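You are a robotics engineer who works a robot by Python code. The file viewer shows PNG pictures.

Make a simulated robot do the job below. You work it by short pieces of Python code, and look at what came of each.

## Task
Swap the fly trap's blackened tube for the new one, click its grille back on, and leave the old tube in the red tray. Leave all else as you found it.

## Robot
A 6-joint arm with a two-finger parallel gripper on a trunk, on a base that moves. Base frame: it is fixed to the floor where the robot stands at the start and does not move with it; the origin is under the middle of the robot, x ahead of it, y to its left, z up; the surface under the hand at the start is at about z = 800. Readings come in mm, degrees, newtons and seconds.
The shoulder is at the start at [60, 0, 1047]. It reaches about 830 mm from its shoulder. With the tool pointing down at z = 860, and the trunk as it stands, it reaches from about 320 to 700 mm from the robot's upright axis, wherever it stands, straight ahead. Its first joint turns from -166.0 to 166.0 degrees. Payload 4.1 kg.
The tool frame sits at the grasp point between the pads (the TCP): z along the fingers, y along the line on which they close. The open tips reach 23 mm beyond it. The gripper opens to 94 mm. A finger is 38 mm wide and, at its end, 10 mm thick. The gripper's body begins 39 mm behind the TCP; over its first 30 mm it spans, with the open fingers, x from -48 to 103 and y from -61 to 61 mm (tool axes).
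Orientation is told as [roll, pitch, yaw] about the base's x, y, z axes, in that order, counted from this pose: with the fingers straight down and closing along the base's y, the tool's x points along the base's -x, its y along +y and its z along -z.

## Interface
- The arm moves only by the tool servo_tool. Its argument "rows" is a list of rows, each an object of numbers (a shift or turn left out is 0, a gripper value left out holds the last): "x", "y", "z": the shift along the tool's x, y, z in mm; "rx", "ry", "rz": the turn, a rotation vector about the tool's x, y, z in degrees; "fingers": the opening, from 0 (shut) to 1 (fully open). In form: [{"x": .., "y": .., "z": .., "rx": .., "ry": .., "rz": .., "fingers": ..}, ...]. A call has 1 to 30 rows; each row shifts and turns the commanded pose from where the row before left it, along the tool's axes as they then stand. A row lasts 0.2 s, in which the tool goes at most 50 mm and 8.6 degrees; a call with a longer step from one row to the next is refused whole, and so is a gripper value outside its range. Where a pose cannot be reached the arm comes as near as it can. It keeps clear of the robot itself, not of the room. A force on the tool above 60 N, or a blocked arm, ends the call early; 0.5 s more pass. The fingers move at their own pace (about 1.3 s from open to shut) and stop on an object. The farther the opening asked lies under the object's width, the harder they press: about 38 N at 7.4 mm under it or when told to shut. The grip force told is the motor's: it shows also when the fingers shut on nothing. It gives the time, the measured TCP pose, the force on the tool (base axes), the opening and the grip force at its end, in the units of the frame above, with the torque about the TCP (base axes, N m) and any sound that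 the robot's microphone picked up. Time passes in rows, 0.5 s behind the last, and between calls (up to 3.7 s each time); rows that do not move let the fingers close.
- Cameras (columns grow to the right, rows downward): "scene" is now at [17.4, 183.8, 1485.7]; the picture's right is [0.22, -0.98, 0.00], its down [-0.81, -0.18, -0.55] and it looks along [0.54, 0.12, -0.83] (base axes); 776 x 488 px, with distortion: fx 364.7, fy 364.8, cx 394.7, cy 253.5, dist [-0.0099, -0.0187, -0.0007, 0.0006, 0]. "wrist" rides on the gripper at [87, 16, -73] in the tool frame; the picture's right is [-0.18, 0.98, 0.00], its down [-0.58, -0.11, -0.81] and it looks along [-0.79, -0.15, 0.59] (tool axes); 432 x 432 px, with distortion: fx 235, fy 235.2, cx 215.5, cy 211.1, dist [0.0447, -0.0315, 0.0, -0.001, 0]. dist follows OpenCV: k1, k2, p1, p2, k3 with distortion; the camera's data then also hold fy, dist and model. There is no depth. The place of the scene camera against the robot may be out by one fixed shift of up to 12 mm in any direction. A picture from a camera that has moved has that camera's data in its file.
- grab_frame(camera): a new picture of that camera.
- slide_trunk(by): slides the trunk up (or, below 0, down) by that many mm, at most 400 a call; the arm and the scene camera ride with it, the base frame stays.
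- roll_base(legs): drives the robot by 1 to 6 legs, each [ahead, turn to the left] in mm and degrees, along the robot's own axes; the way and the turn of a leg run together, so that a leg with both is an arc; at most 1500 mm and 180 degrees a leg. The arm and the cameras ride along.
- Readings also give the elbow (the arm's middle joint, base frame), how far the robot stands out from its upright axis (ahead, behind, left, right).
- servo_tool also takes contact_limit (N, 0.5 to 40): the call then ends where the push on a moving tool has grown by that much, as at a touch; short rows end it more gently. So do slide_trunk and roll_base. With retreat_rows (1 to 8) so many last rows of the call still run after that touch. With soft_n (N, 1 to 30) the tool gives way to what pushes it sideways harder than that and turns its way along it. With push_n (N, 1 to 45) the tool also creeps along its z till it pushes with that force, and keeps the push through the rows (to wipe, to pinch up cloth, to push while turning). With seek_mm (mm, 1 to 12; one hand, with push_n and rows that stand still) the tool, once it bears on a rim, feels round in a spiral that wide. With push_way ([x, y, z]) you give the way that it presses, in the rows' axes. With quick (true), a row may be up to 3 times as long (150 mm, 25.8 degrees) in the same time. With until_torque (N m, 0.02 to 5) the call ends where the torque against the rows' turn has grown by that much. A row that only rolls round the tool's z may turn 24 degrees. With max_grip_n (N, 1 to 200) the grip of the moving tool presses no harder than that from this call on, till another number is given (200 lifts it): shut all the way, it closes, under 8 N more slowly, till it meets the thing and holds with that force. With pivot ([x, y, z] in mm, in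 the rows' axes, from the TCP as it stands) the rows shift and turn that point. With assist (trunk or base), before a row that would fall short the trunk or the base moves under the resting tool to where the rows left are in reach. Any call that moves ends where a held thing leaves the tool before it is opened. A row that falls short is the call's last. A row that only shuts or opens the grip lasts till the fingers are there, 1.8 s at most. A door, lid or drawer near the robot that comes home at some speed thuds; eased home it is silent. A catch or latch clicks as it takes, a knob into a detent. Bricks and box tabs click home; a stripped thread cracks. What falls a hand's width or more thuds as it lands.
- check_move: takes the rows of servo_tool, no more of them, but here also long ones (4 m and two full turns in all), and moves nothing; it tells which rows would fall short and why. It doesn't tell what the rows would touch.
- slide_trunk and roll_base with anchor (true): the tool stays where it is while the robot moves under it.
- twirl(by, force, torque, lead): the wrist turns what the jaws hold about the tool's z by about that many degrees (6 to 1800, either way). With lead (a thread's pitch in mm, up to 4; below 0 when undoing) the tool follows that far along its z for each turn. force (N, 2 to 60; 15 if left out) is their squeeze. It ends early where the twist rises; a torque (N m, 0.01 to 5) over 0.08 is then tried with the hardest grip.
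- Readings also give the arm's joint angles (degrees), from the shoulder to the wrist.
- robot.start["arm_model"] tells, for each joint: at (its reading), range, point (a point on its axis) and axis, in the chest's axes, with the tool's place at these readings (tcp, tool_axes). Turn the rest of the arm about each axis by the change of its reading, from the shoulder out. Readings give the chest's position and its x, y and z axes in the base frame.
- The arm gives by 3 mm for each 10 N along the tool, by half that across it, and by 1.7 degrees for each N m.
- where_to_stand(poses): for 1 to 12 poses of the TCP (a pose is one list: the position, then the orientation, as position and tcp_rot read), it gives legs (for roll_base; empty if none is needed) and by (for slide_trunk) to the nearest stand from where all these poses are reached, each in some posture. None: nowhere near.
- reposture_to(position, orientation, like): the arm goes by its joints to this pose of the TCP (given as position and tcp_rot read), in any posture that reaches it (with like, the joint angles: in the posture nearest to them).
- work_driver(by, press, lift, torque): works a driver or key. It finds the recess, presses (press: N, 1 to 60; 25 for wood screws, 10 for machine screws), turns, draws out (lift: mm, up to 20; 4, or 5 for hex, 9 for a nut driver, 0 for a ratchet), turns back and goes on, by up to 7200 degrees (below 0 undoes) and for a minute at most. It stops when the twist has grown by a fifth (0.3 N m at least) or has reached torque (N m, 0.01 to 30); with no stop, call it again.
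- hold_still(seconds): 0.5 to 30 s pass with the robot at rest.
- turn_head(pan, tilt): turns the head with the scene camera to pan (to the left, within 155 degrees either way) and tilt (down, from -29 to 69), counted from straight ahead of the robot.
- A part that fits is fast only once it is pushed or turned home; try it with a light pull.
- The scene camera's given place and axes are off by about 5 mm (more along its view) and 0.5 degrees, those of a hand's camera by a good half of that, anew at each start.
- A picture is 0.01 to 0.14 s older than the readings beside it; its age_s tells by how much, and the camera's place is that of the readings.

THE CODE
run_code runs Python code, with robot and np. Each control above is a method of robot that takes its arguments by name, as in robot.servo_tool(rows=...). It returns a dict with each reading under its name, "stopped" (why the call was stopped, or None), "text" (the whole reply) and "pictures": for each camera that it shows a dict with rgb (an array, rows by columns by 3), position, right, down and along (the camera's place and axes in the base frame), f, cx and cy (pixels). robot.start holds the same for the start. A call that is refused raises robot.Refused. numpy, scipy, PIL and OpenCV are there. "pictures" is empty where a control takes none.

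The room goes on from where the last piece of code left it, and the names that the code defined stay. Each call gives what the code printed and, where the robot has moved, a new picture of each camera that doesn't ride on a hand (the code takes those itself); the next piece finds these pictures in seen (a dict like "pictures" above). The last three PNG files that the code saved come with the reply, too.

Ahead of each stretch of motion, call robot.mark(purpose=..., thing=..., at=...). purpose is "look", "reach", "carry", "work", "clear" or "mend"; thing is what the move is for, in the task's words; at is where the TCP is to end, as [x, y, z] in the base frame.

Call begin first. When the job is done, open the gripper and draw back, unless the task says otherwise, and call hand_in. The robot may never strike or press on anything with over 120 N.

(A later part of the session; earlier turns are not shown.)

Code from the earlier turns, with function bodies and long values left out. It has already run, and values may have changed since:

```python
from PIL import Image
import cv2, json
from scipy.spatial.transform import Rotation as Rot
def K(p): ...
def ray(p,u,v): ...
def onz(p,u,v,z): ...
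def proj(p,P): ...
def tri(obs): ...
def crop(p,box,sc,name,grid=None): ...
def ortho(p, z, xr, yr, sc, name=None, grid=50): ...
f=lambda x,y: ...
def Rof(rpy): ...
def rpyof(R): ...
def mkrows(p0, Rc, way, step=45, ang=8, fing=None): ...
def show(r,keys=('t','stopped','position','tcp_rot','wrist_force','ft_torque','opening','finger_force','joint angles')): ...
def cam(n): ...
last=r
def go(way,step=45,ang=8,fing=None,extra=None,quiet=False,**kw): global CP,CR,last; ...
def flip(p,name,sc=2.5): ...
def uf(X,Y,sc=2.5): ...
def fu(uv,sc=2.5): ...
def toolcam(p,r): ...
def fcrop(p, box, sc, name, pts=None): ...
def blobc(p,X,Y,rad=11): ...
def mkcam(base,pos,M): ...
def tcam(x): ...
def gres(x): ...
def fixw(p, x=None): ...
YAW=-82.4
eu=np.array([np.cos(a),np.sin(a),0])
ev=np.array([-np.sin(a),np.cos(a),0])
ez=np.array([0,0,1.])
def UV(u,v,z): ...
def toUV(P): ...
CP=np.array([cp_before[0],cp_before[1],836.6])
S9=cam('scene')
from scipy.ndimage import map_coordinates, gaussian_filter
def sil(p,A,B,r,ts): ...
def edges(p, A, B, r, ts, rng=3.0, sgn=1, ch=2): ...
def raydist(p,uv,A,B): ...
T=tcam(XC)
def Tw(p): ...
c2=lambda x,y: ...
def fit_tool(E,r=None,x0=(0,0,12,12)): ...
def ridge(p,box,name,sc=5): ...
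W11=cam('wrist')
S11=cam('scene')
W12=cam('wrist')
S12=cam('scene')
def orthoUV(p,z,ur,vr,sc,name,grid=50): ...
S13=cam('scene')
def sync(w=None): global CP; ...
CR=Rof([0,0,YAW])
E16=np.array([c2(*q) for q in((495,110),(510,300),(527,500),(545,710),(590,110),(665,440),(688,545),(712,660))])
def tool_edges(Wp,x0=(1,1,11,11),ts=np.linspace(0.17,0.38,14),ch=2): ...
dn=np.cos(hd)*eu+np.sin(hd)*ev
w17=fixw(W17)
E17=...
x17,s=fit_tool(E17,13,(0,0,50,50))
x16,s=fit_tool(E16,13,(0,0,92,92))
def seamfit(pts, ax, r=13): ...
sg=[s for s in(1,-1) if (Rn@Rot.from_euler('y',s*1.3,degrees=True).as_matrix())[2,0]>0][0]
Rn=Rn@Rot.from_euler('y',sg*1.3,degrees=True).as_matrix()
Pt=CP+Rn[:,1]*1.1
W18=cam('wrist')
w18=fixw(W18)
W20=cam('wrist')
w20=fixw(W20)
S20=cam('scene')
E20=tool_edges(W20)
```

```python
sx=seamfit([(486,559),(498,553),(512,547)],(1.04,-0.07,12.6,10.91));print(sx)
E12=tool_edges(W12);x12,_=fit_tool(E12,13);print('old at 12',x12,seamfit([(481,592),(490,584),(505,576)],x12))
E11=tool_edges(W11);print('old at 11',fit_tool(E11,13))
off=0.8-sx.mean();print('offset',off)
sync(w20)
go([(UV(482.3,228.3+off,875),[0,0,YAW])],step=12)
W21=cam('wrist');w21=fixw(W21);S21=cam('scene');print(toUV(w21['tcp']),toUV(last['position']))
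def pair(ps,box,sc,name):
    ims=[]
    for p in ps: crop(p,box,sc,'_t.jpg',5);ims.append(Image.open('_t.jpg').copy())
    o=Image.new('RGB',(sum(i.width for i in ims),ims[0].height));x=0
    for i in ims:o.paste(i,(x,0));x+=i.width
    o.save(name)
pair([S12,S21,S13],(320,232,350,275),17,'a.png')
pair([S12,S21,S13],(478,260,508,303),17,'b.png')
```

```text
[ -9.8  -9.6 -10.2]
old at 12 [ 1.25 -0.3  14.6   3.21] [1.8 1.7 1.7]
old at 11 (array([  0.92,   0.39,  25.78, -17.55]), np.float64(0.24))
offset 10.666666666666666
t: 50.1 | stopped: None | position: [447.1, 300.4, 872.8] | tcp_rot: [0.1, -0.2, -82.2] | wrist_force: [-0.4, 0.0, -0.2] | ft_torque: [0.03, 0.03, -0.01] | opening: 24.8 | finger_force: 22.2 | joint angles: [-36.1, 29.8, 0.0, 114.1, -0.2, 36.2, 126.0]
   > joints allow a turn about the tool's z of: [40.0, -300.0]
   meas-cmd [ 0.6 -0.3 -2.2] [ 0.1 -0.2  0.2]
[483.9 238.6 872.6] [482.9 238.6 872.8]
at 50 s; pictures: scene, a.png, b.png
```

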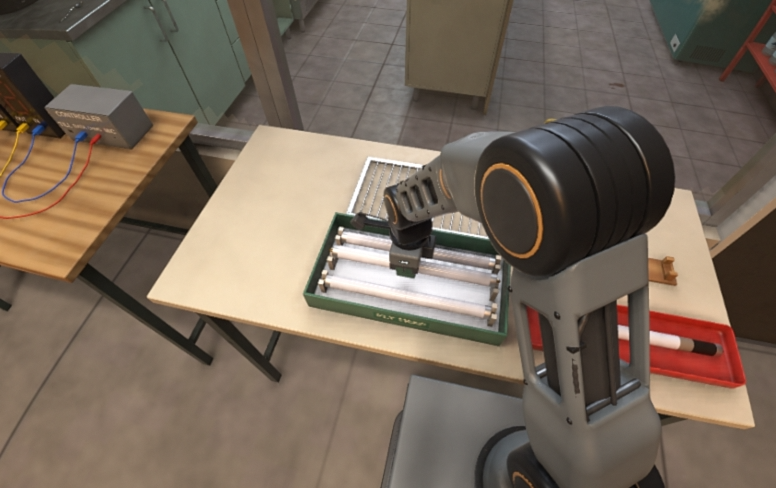

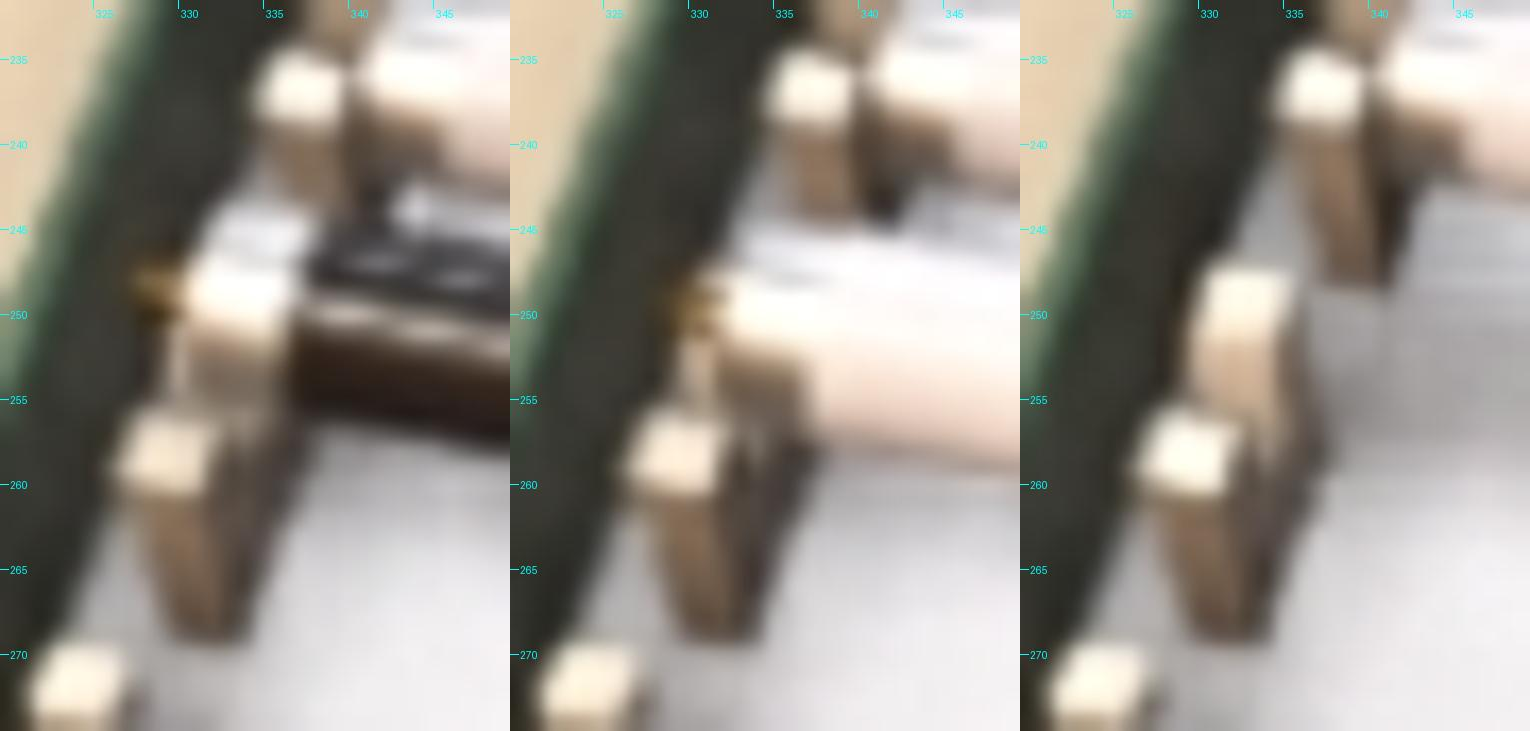

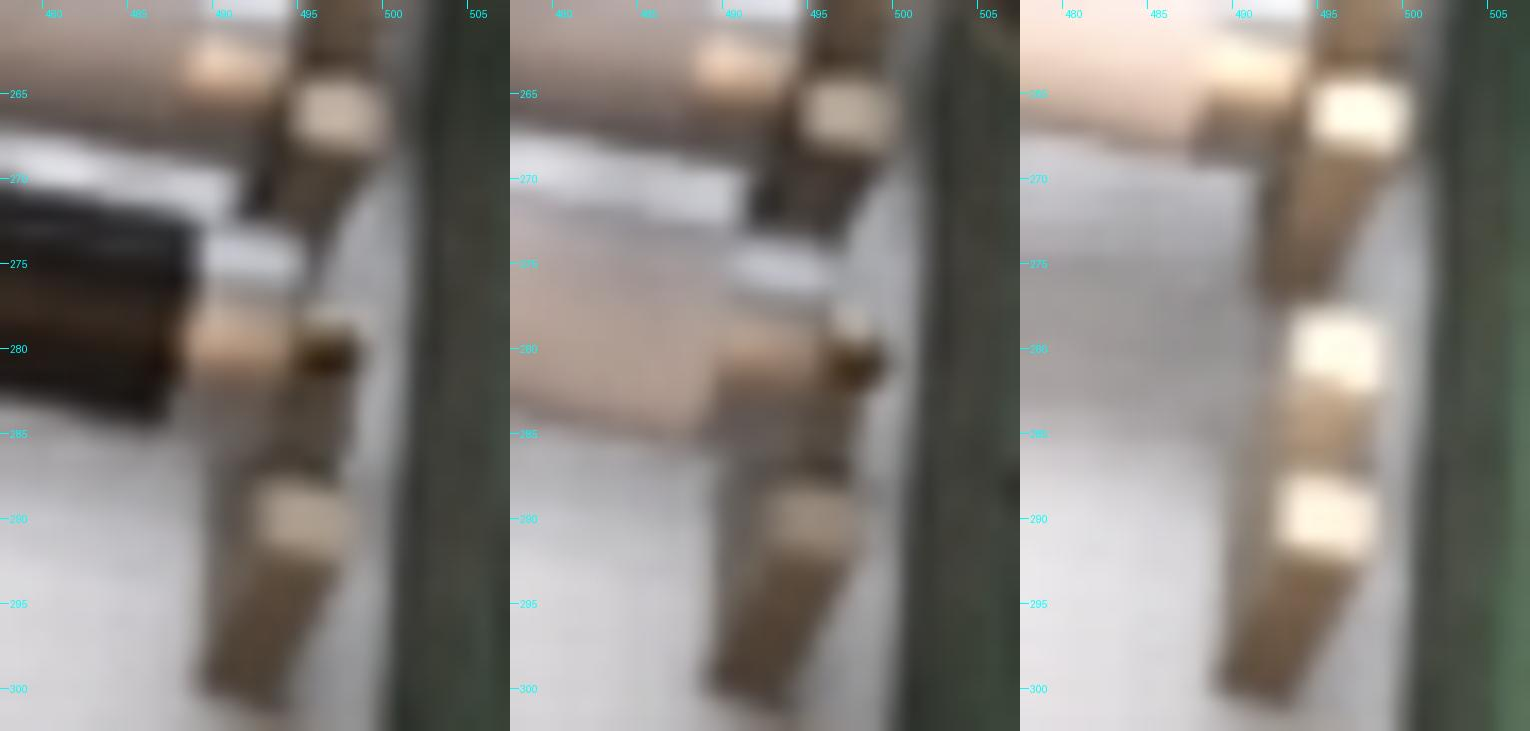

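```python
# calibrate scene camera shift so the seated old tube is at u=482.3, z=835
Sc=dict(S11)
def sview(p,shift): q=dict(p);q['position']=Sc['position']+shift
def scam(p,shift):
    q=dict(Sc);q['rgb']=p['rgb'];q['position']=Sc['position']+shift;return q
SH=-11.5*eu-2*ev
def strip(p,u,z,name=None,vr=(40,420),sc=3.6):
    # picture of the tube's surface: rows = angle round the tube, columns = v
    q=scam(p,SH);vs=np.arange(vr[1],vr[0],-1/sc);an=np.radians(np.linspace(-30,95,40))
    V,A_=np.meshgrid(vs,an);P=(u-13*np.sin(A_))[...,None]*eu+V[...,None]*ev+(z+13*np.cos(A_))[...,None]*ez
    uv=proj(q,P.reshape(-1,3)).reshape(*V.shape,2).astype('f4')
    return cv2.remap(p['rgb'],uv[...,0],uv[...,1],cv2.INTER_CUBIC),vs
rows=[];
for nm,p,u,z in(('S9 old seated',S9,482.3,835),('S11',S11,482.3,835),('S12 old lifted',S12,484.3,862.3),('S20 new',S20,480.6,886),('S21 new',S21,483.4,859.8),('S21 near nb',S21,482.3-57,835),('S21 far nb',S21,482.3+57,835)):
    im,vs=strip(p,u,z);rows+= [im,np.zeros((6,im.shape[1],3),'u1')]
    pr=gaussian_filter(im[30:36].astype(float).mean((0,2)),1.5);gr=np.gradient(pr)
    def pk(lo,hi):
        m=(vs>lo)&(vs<hi);i=np.argmax(np.abs(gr)*m);w=np.abs(gr[i-6:i+7]);return (vs[i-6:i+7]*w).sum()/w.sum()
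    a_,b_=pk(374,388),pk(68,84);print(nm,round(a_,1),round(b_,1),'mid',round((a_+b_)/2,2),'len',round(a_-b_,1))
Image.fromarray(np.vstack(rows)).resize((1368,len(rows)*23*2)).save('a.png')
```

```text
S9 old seated 382.7 74.5 mid 228.61 len 308.3
S11 382.4 74.0 mid 228.18 len 308.4
S12 old lifted 383.9 75.6 mid 229.75 len 308.2
S20 new 383.2 74.1 mid 228.66 len 309.1
S21 new 382.0 72.7 mid 227.34 len 309.2
S21 near nb 382.6 74.1 mid 228.36 len 308.6
S21 far nb 383.2 74.6 mid 228.92 len 308.6
at 50 s; pictures: a.png
```

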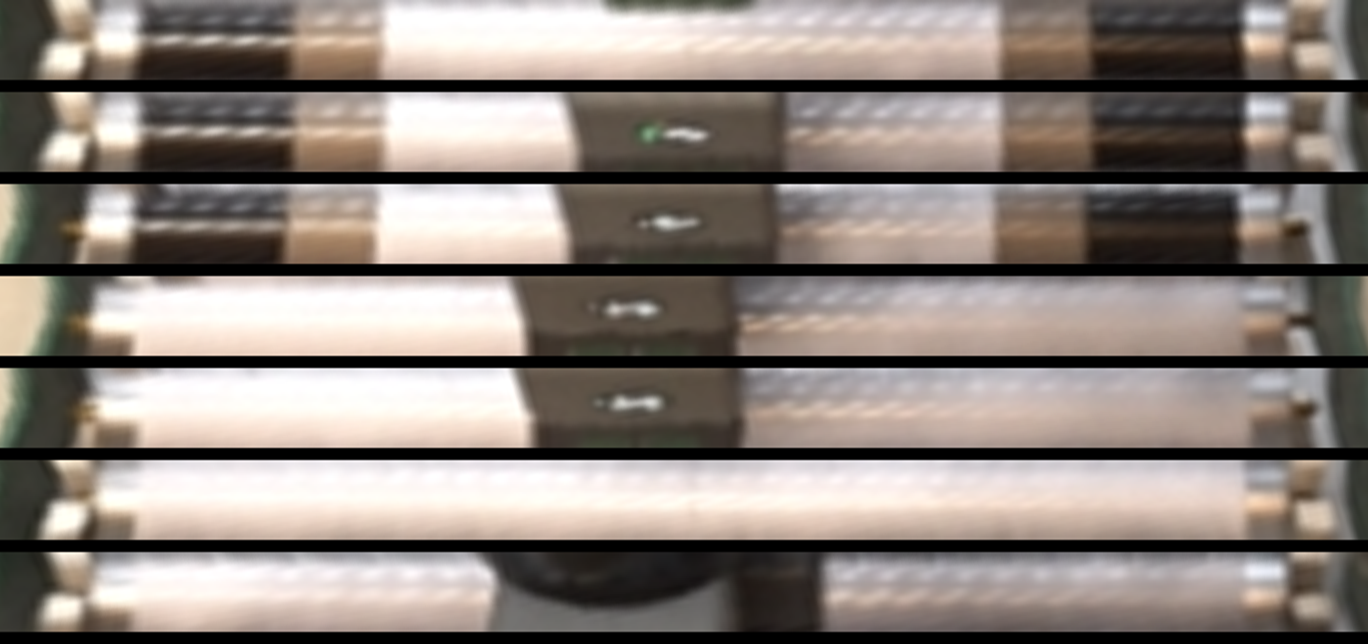

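```python
sync(w21)
robot.mark(purpose='work',thing='new tube',at=UV(482.3,239.8,847.5).tolist())
Ri=Rof([0,0,YAW-0.17])
P1=CP-1.0*eu+1.25*ev
go([(P1,Ri),(P1*[1,1,0]+[0,0,847],Ri)],step=1.5,contact_limit=5)
W22=cam('wrist');w22=fixw(W22);S22=cam('scene');print(toUV(w22['tcp']),toUV(last['position']))
pair([S9,S22],(320,240,350,275),22,'a.png')
pair([S9,S22],(478,268,508,303),22,'b.png')
```

```text
t: 54.5 | stopped: None | position: [445.2, 299.4, 849.2] | tcp_rot: [0.0, -0.1, -82.6] | wrist_force: [0.0, 0.1, -2.0] | ft_torque: [0.02, -0.01, 0.0] | opening: 24.8 | finger_force: 22.0 | joint angles: [-36.3, 33.1, 0.0, 114.2, -0.2, 32.8, 126.7]
   > joints allow a turn about the tool's z of: [40.0, -300.0]
   meas-cmd [-1.2 -2.2  2.2] [ 0.   -0.1  -0.03]
[482.6 238.8 849.5] [480.9 237.9 849.2]
at 55 s; pictures: scene, a.png, b.png
```

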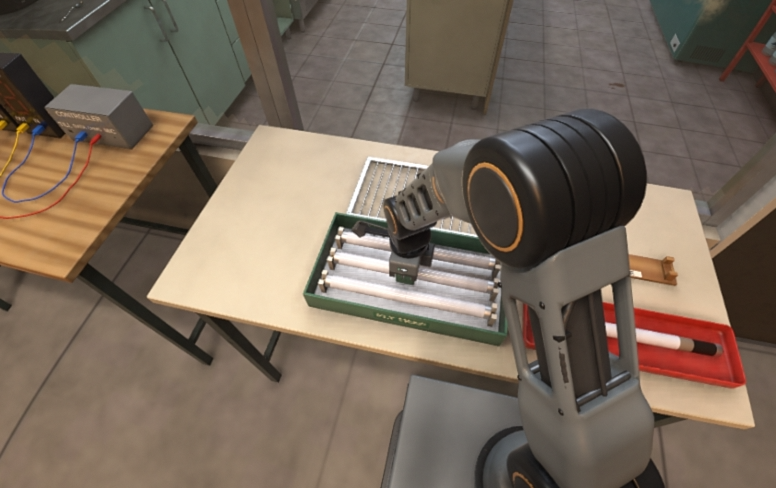

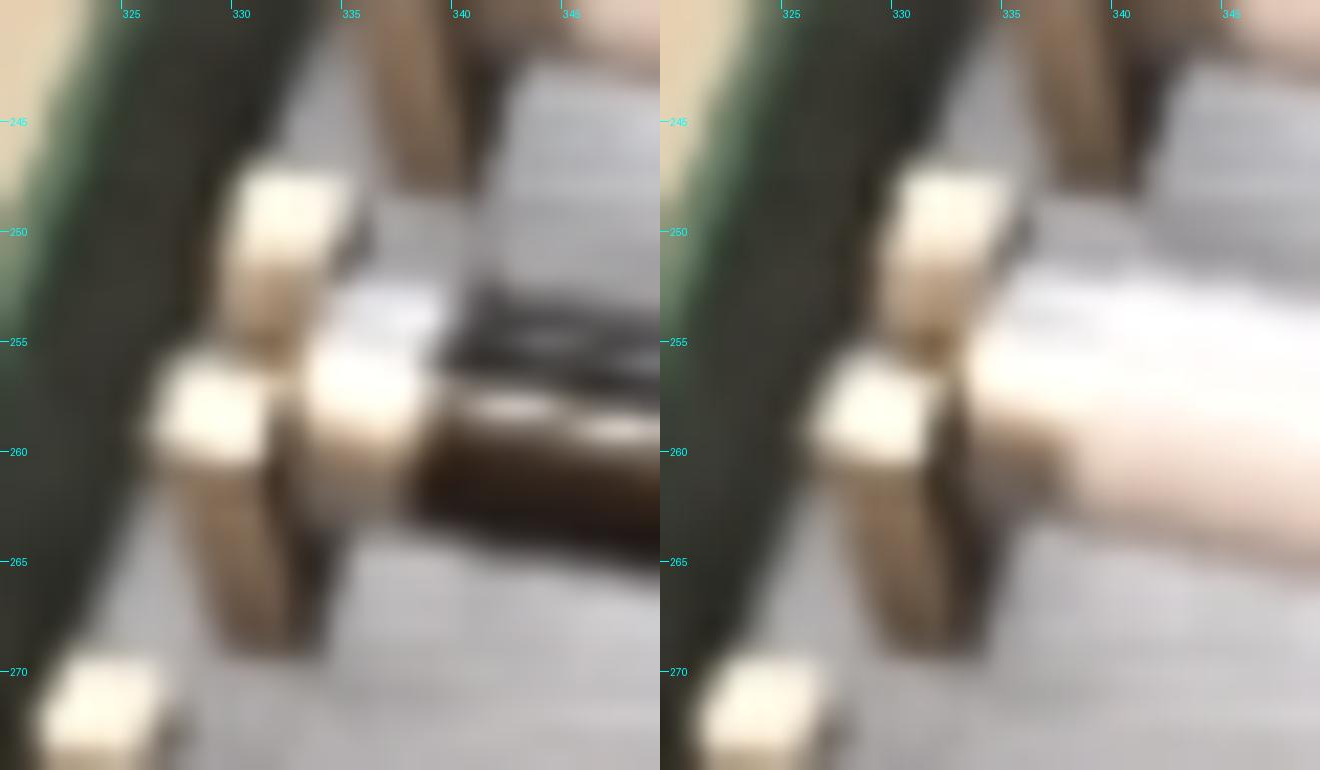

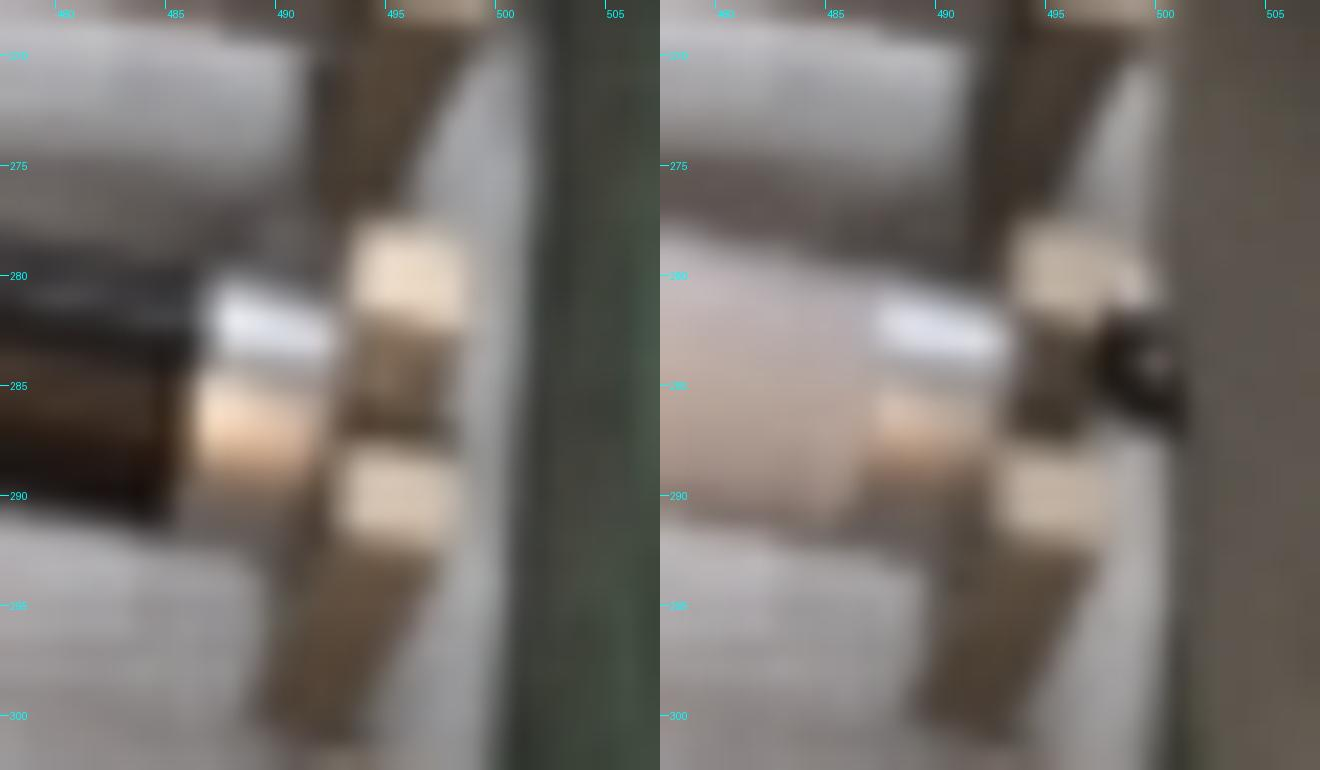

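```python
sync(w22);cp_before=CP.copy()
go([(CP+0.3*ev+[0,0,-7],CR)],step=0.7,contact_limit=16)
W23=cam('wrist');w23=fixw(W23);S23=cam('scene');print(toUV(w23['tcp']),toUV(last['position']))
pair([S9,S23],(320,240,350,275),22,'a.png')
pair([S9,S23],(478,268,508,303),22,'b.png')
```

```text
t: 57.5 | stopped: stopped in row 11: the force on the tool changed by as much as was asked; the commanded pose now lies on the row's line, as far along as the tool got | position: [445.9, 302.3, 848.5] | tcp_rot: [0.0, -0.1, -82.5] | wrist_force: [-2.9, -1.4, -1.0] | ft_torque: [0.44, 0.1, 0.14] | opening: 24.8 | finger_force: 22.4 | joint angles: [-36.3, 33.3, 0.0, 114.0, -0.1, 32.8, 126.6]
   > joints allow a turn about the tool's z of: [40.0, -300.0]
   > heard: snap
   > stopped in row 11: the force on the tool changed by as much as was asked; the commanded pose now lies on the row's line, as far along as the tool got
   meas-cmd [0. 0. 0.] [0. 0. 0.]
[482.9 238.6 847.9] [482.  240.7 848.5]
at 58 s; pictures: scene, a.png, b.png
```

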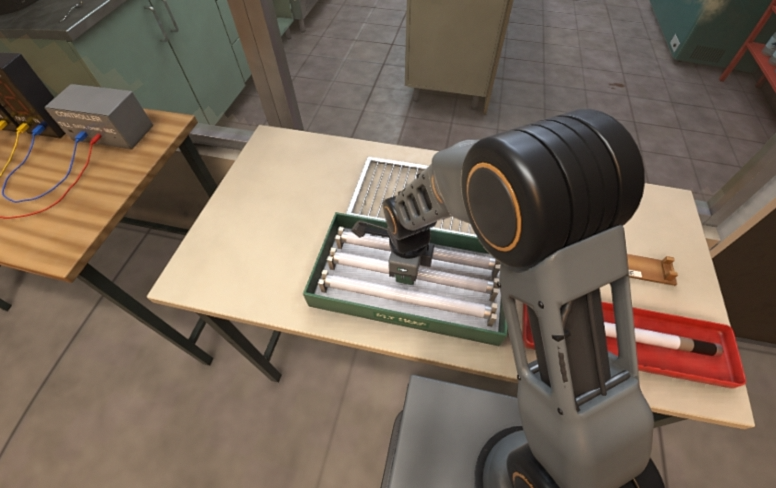

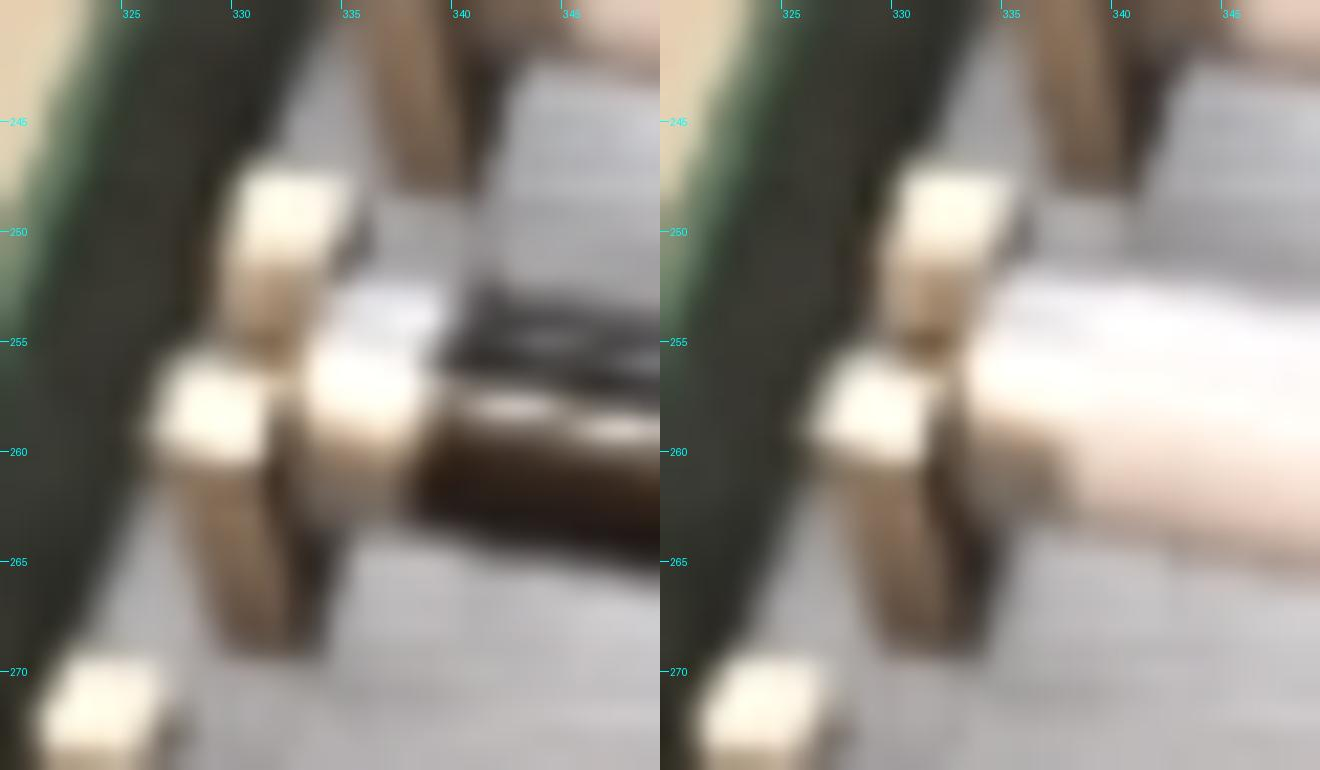

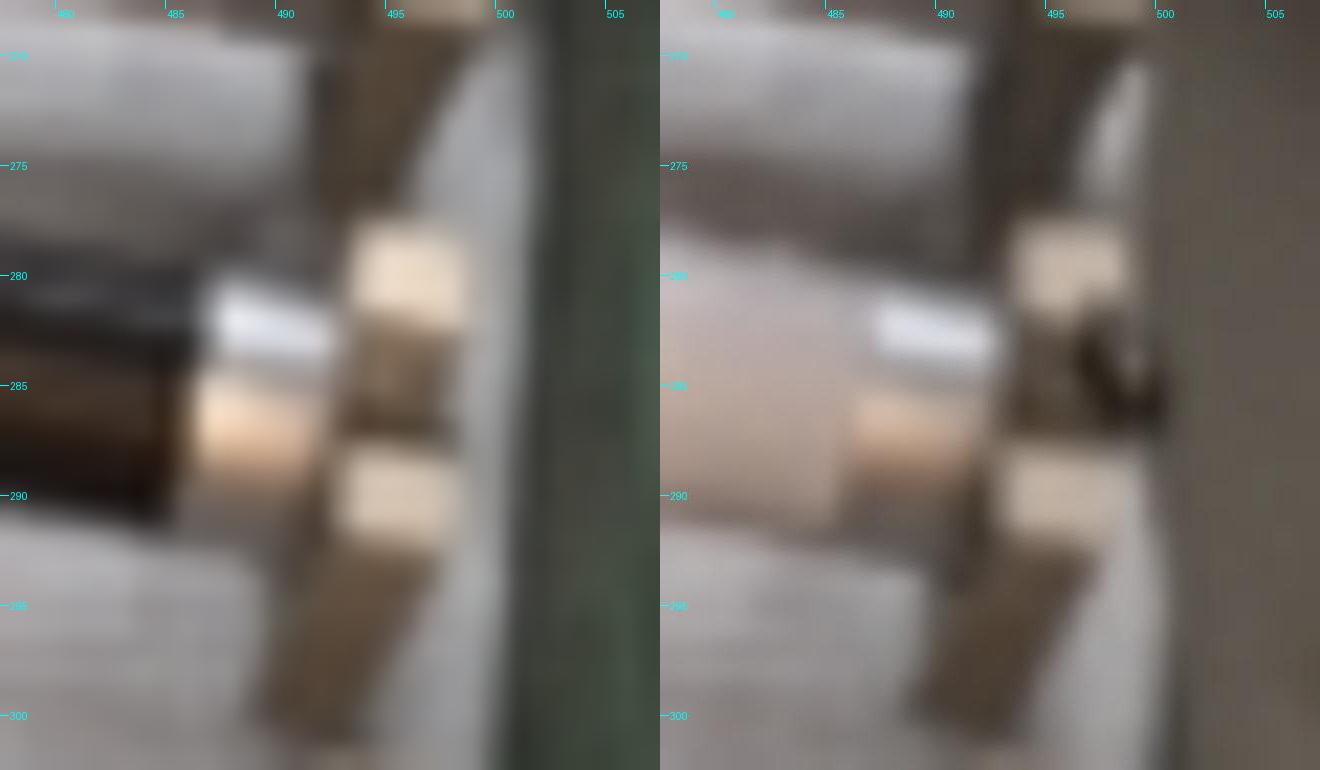

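```python
sync(w23);CR=Ri;z0=CP[2];cp_before=CP.copy()
go([(CP+[0,0,1.6],CR)],step=0.4,extra=[dict()]*3)
W24=cam('wrist');w24=fixw(W24);S24=cam('scene');print(toUV(w24['tcp']),toUV(last['position']))
fcrop(W24,(200,440,900,1080),1.6,'a.png')
crop(S24,(300,220,520,330),6.5,'b.png',10)
```

```text
t: 59.0 | stopped: None | position: [445.9, 302.3, 848.5] | tcp_rot: [0.0, -0.1, -82.5] | wrist_force: [-1.6, 0.7, -3.1] | ft_torque: [0.08, 0.05, 0.11] | opening: 24.8 | finger_force: 22.5 | joint angles: [-36.4, 33.3, 0.0, 114.1, -0.2, 32.7, 126.7]
   > mean force: [-0.55, 0.64, -2.61]
   > joints allow a turn about the tool's z of: [40.0, -300.0]
   meas-cmd [-0.6  1.  -1.3] [ 0.   -0.1   0.07]
[482.8 238.5 848. ] [482.  240.7 848.5]
at 59 s; pictures: scene, a.png, b.png
```

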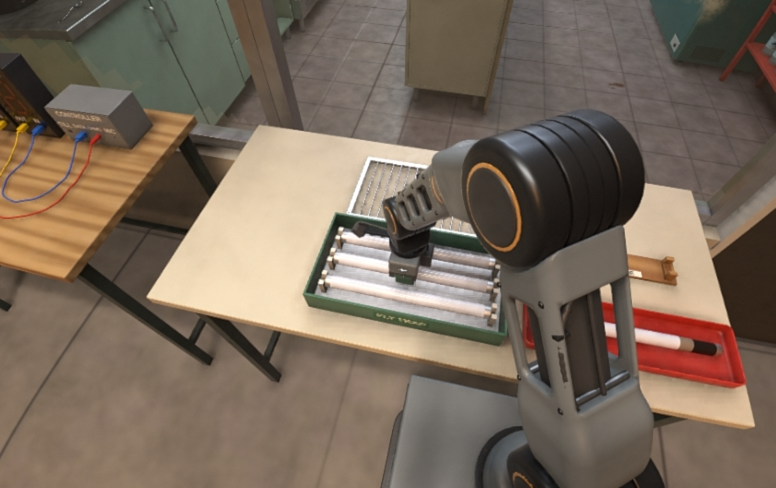

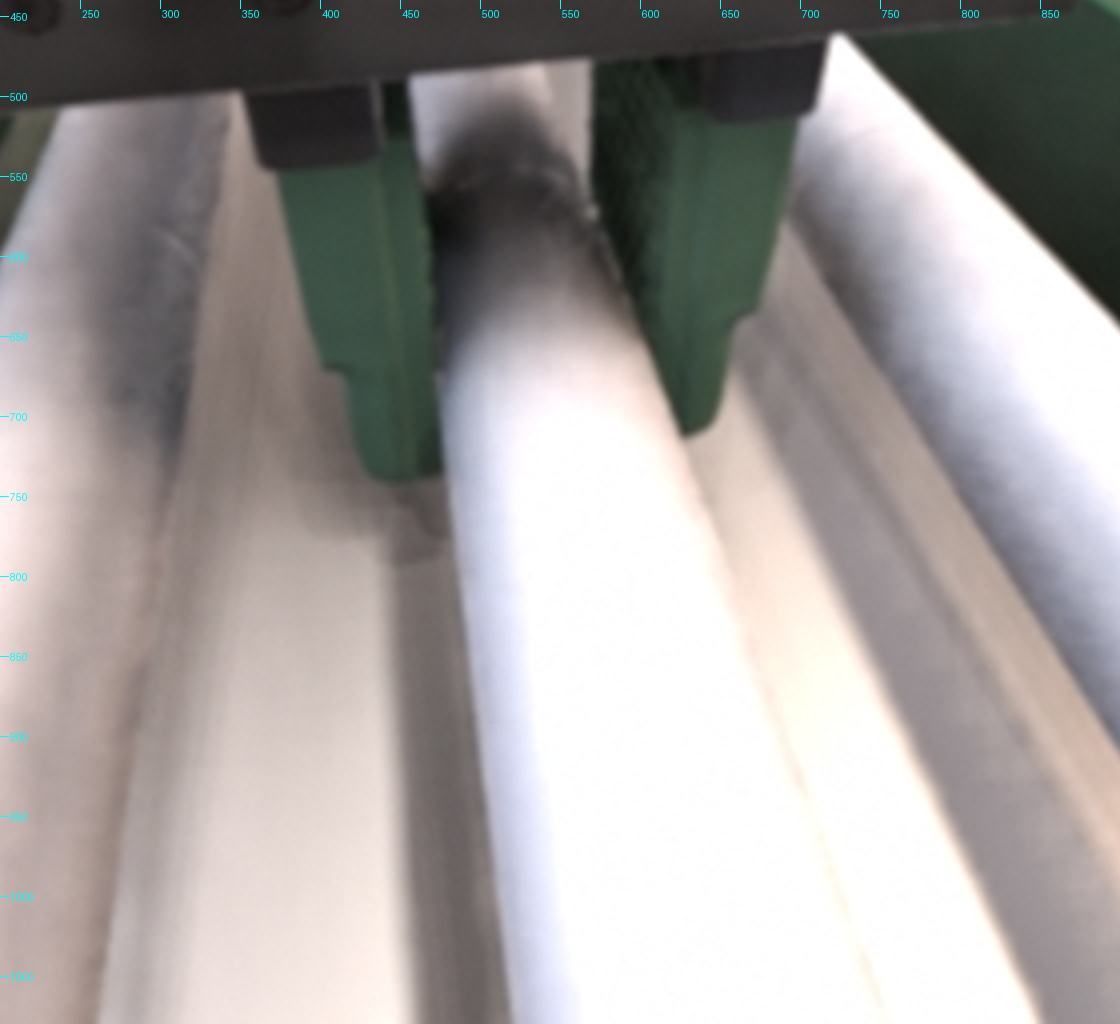

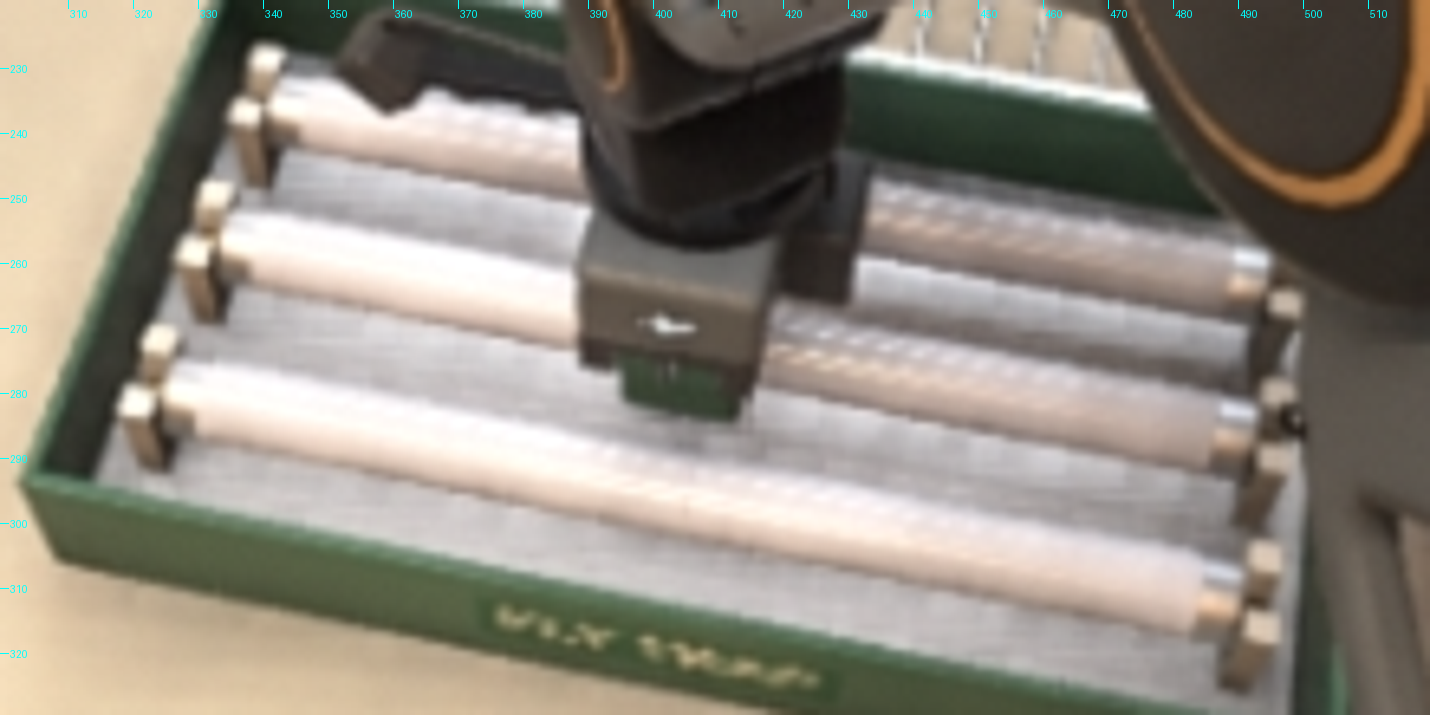

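```python
go([(CP+[0,0,1.0],CR)],step=0.5,extra=[dict()]*3)
```

```text
t: 60.1 | stopped: None | position: [445.0, 300.7, 850.7] | tcp_rot: [0.0, -0.1, -82.5] | wrist_force: [-0.3, 0.1, -0.4] | ft_torque: [-0.01, 0.01, 0.02] | opening: 24.8 | finger_force: 22.4 | joint angles: [-36.3, 32.9, 0.0, 114.1, -0.1, 33.0, 126.6]
   > mean force: [-0.07, -0.15, -0.55]
   > joints allow a turn about the tool's z of: [40.0, -300.0]
   > heard: pop
   meas-cmd [-1.5 -0.6 -0.1] [ 0.   -0.1   0.07]
at 60 s; pictures: scene
```

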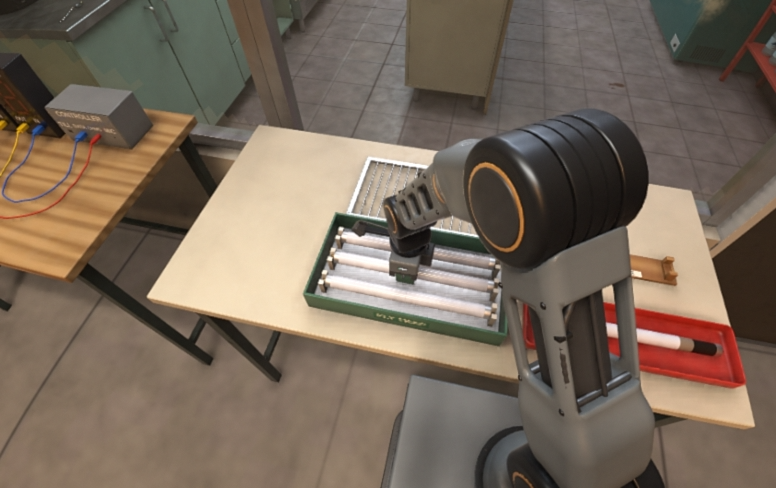

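```python
W25=cam('wrist');w25=fixw(W25);print(toUV(w25['tcp']),toUV(last['position']))
robot.mark(purpose='mend',thing='new tube',at=UV(482.3,239.6,848).tolist())
go([(CP+[0,0,14],CR)],step=4)
W26=cam('wrist');w26=fixw(W26);S26=cam('scene');print(toUV(w26['tcp']),toUV(last['position']))
def midv(p,u,z):
    im,vs=strip(p,u,z);pr=gaussian_filter(im[30:36].astype(float).mean((0,2)),1.5);gr=np.gradient(pr)
    def pk(lo,hi):
        m=(vs>lo)&(vs<hi);i=np.argmax(np.abs(gr)*m);w=np.abs(gr[i-6:i+7]);return (vs[i-6:i+7]*w).sum()/w.sum()
    a_,b_=pk(374,388),pk(68,84);return round((a_+b_)/2,2),round(a_-b_,1)
print(midv(S22,482.3,836.3),midv(S23,482.3,835.2),midv(S26,482.3,851.5))
print(fit_tool(tool_edges(W26),13))
pair([S23,S26],(320,240,350,275),22,'a.png')
pair([S23,S26],(478,268,508,303),22,'b.png')
```

```text
[482.3 237.4 851. ] [480.9 239.2 850.7]
t: 61.2 | stopped: None | position: [445.7, 301.6, 863.9] | tcp_rot: [0.0, -0.1, -82.6] | wrist_force: [0.4, -0.5, -1.5] | ft_torque: [0.02, 0.0, 0.0] | opening: 24.8 | finger_force: 22.4 | joint angles: [-36.4, 31.0, 0.0, 114.2, -0.2, 34.9, 126.7]
   > joints allow a turn about the tool's z of: [40.0, -300.0]
   meas-cmd [-0.8  0.3 -0.9] [ 0.   -0.1  -0.03]
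[482.9 240.  864.2] [481.7 240.  863.9]
(np.float64(227.83), np.float64(309.7)) (np.float64(228.38), np.float64(308.8)) (np.float64(228.2), np.float64(309.0))
(array([ 1.07, -0.  , 19.17, -0.3 ]), np.float64(0.09))
at 61 s; pictures: scene, a.png, b.png
```

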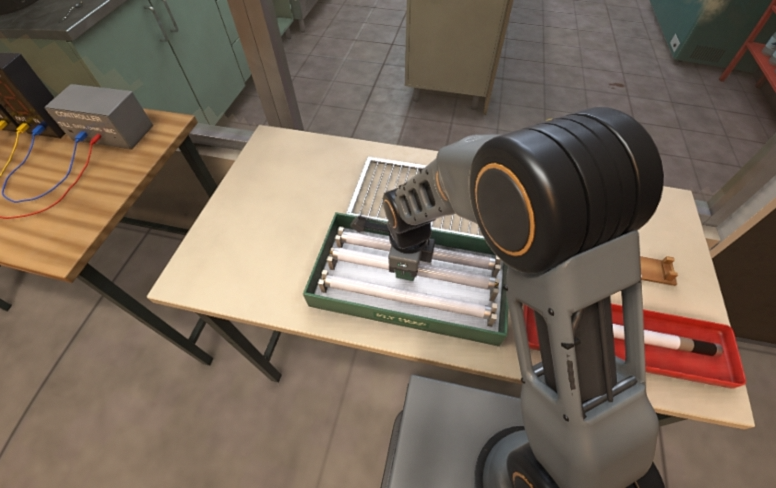

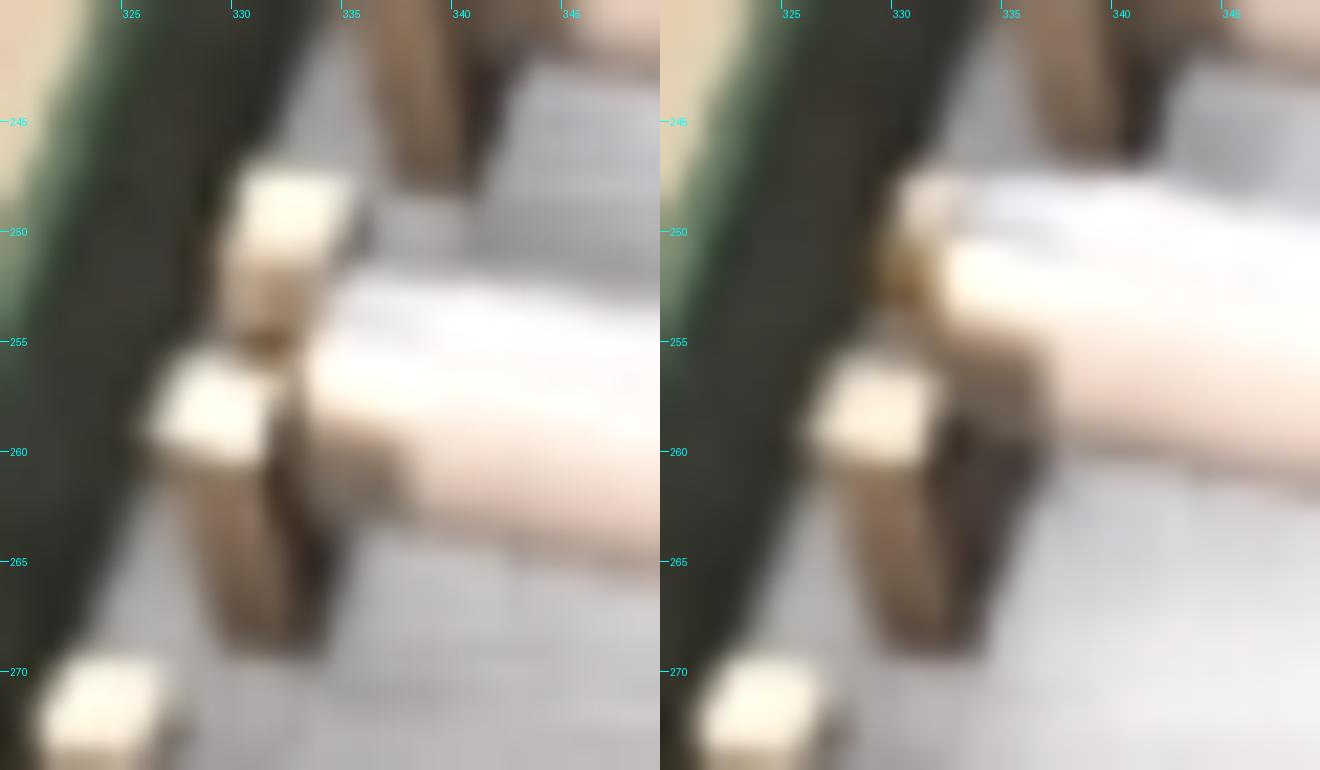

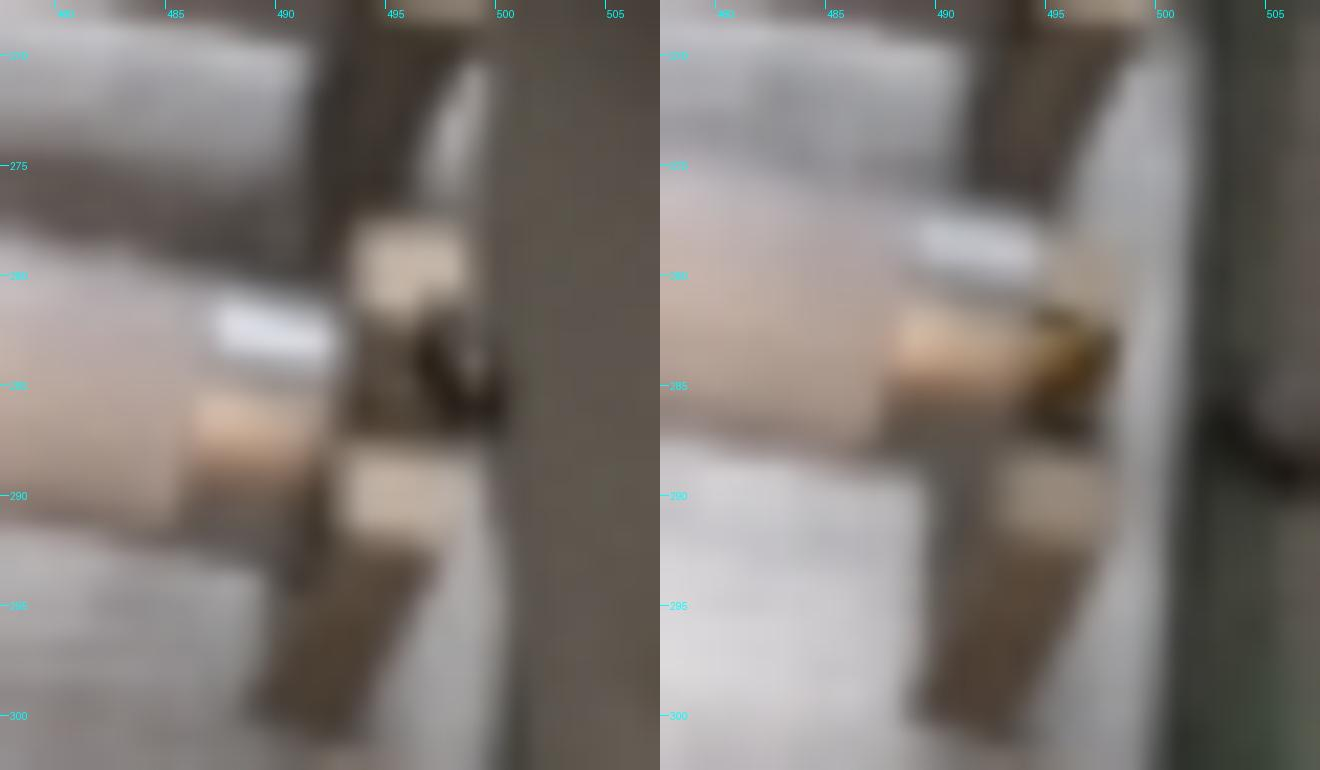

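```python
sync(w26);cp_before=CP.copy()
robot.mark(purpose='work',thing='new tube',at=UV(482.3,239.8,848).tolist())
P=CP+0.4*ev
rows=mkrows(CP,CR,[(P*[1,1,0]+[0,0,850.5],CR)],step=2.5)+mkrows(P*[1,1,0]+[0,0,850.5],CR,[(P*[1,1,0]+[0,0,840],CR)],step=0.7)
last=robot.servo_tool(rows=rows,contact_limit=19);show(last)
W27=cam('wrist');w27=fixw(W27);S27=cam('scene');print(toUV(w27['tcp']),toUV(last['position']),midv(S27,482.3,835.2))
pair([S9,S27],(320,240,350,275),22,'a.png')
pair([S9,S27],(478,268,508,303),22,'b.png')
```

```text
t: 66.1 | stopped: stopped in row 21: the force on the tool changed by as much as was asked; the commanded pose now lies on the row's line, as far along as the tool got | position: [446.1, 302.6, 847.7] | tcp_rot: [0.0, -0.1, -82.5] | wrist_force: [-1.7, -1.5, -0.4] | ft_torque: [-0.39, -0.07, -0.06] | opening: 24.8 | finger_force: 22.7 | joint angles: [-36.4, 33.3, 0.0, 114.0, -0.1, 32.8, 126.6]
   > joints allow a turn about the tool's z of: [40.0, -300.0]
   > heard: snap
   > stopped in row 21: the force on the tool changed by as much as was asked; the commanded pose now lies on the row's line, as far along as the tool got
[483.7 240.  849. ] [482.2 240.9 847.7] (np.float64(228.64), np.float64(308.9))
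at 66 s; pictures: scene, a.png, b.png
```

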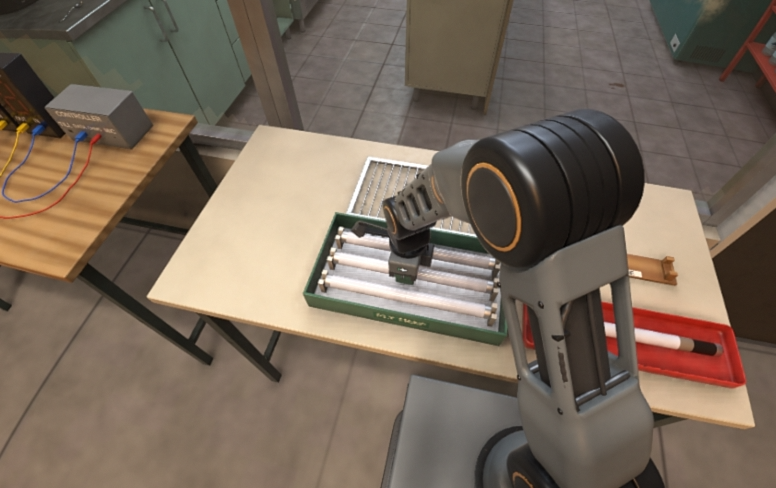

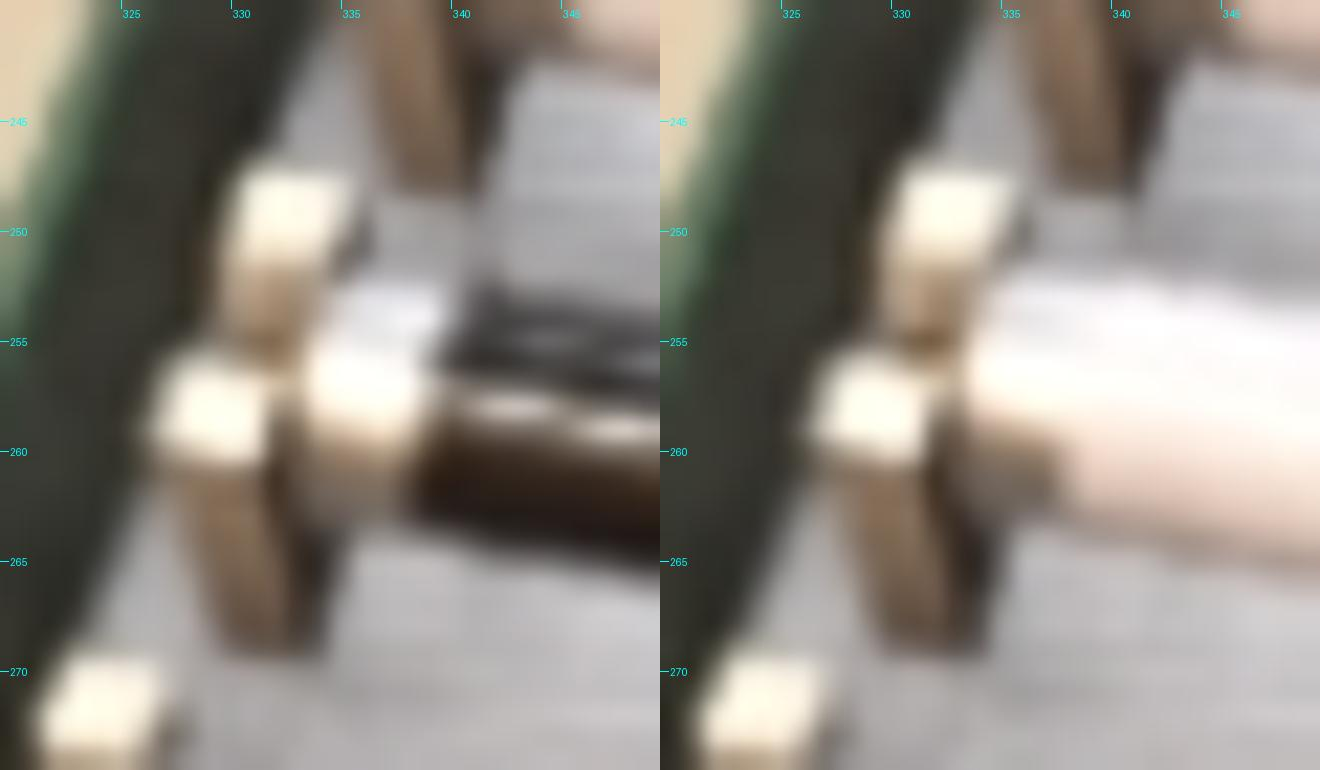

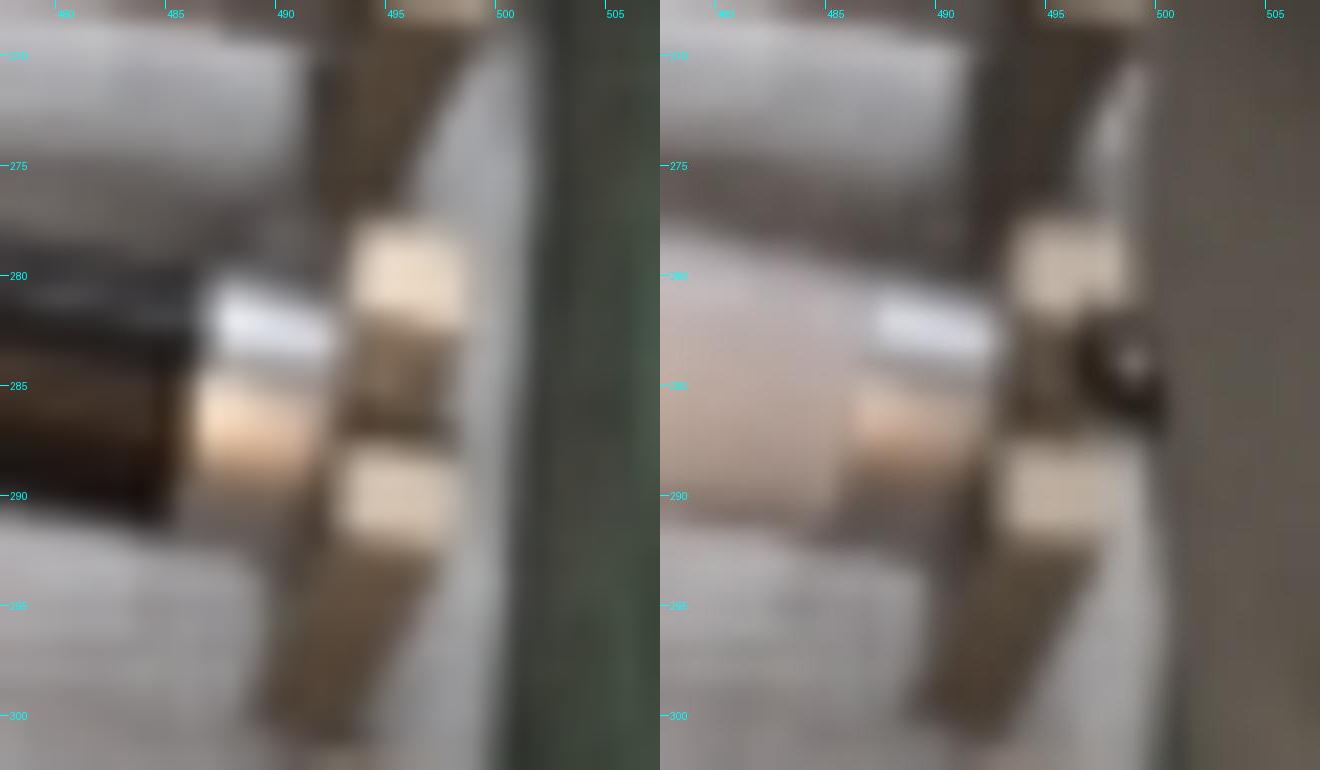

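```python
sync(w27);CR=Ri
go([(CP+[0,0,1.1],CR)],step=0.4,extra=[dict()]*3)
```

```text
t: 67.4 | stopped: None | position: [446.1, 302.6, 847.8] | tcp_rot: [0.0, -0.3, -82.5] | wrist_force: [-0.8, -3.6, -4.3] | ft_torque: [-0.41, -0.15, -0.05] | opening: 24.8 | finger_force: 22.3 | joint angles: [-36.5, 33.4, 0.0, 113.9, -0.3, 33.0, 126.8]
   > mean force: [-1.75, -3.52, -4.66]
   > joints allow a turn about the tool's z of: [40.0, -300.0]
   meas-cmd [-0.8  0.4 -1.6] [ 0.   -0.3   0.07]
at 67 s; pictures: scene
```

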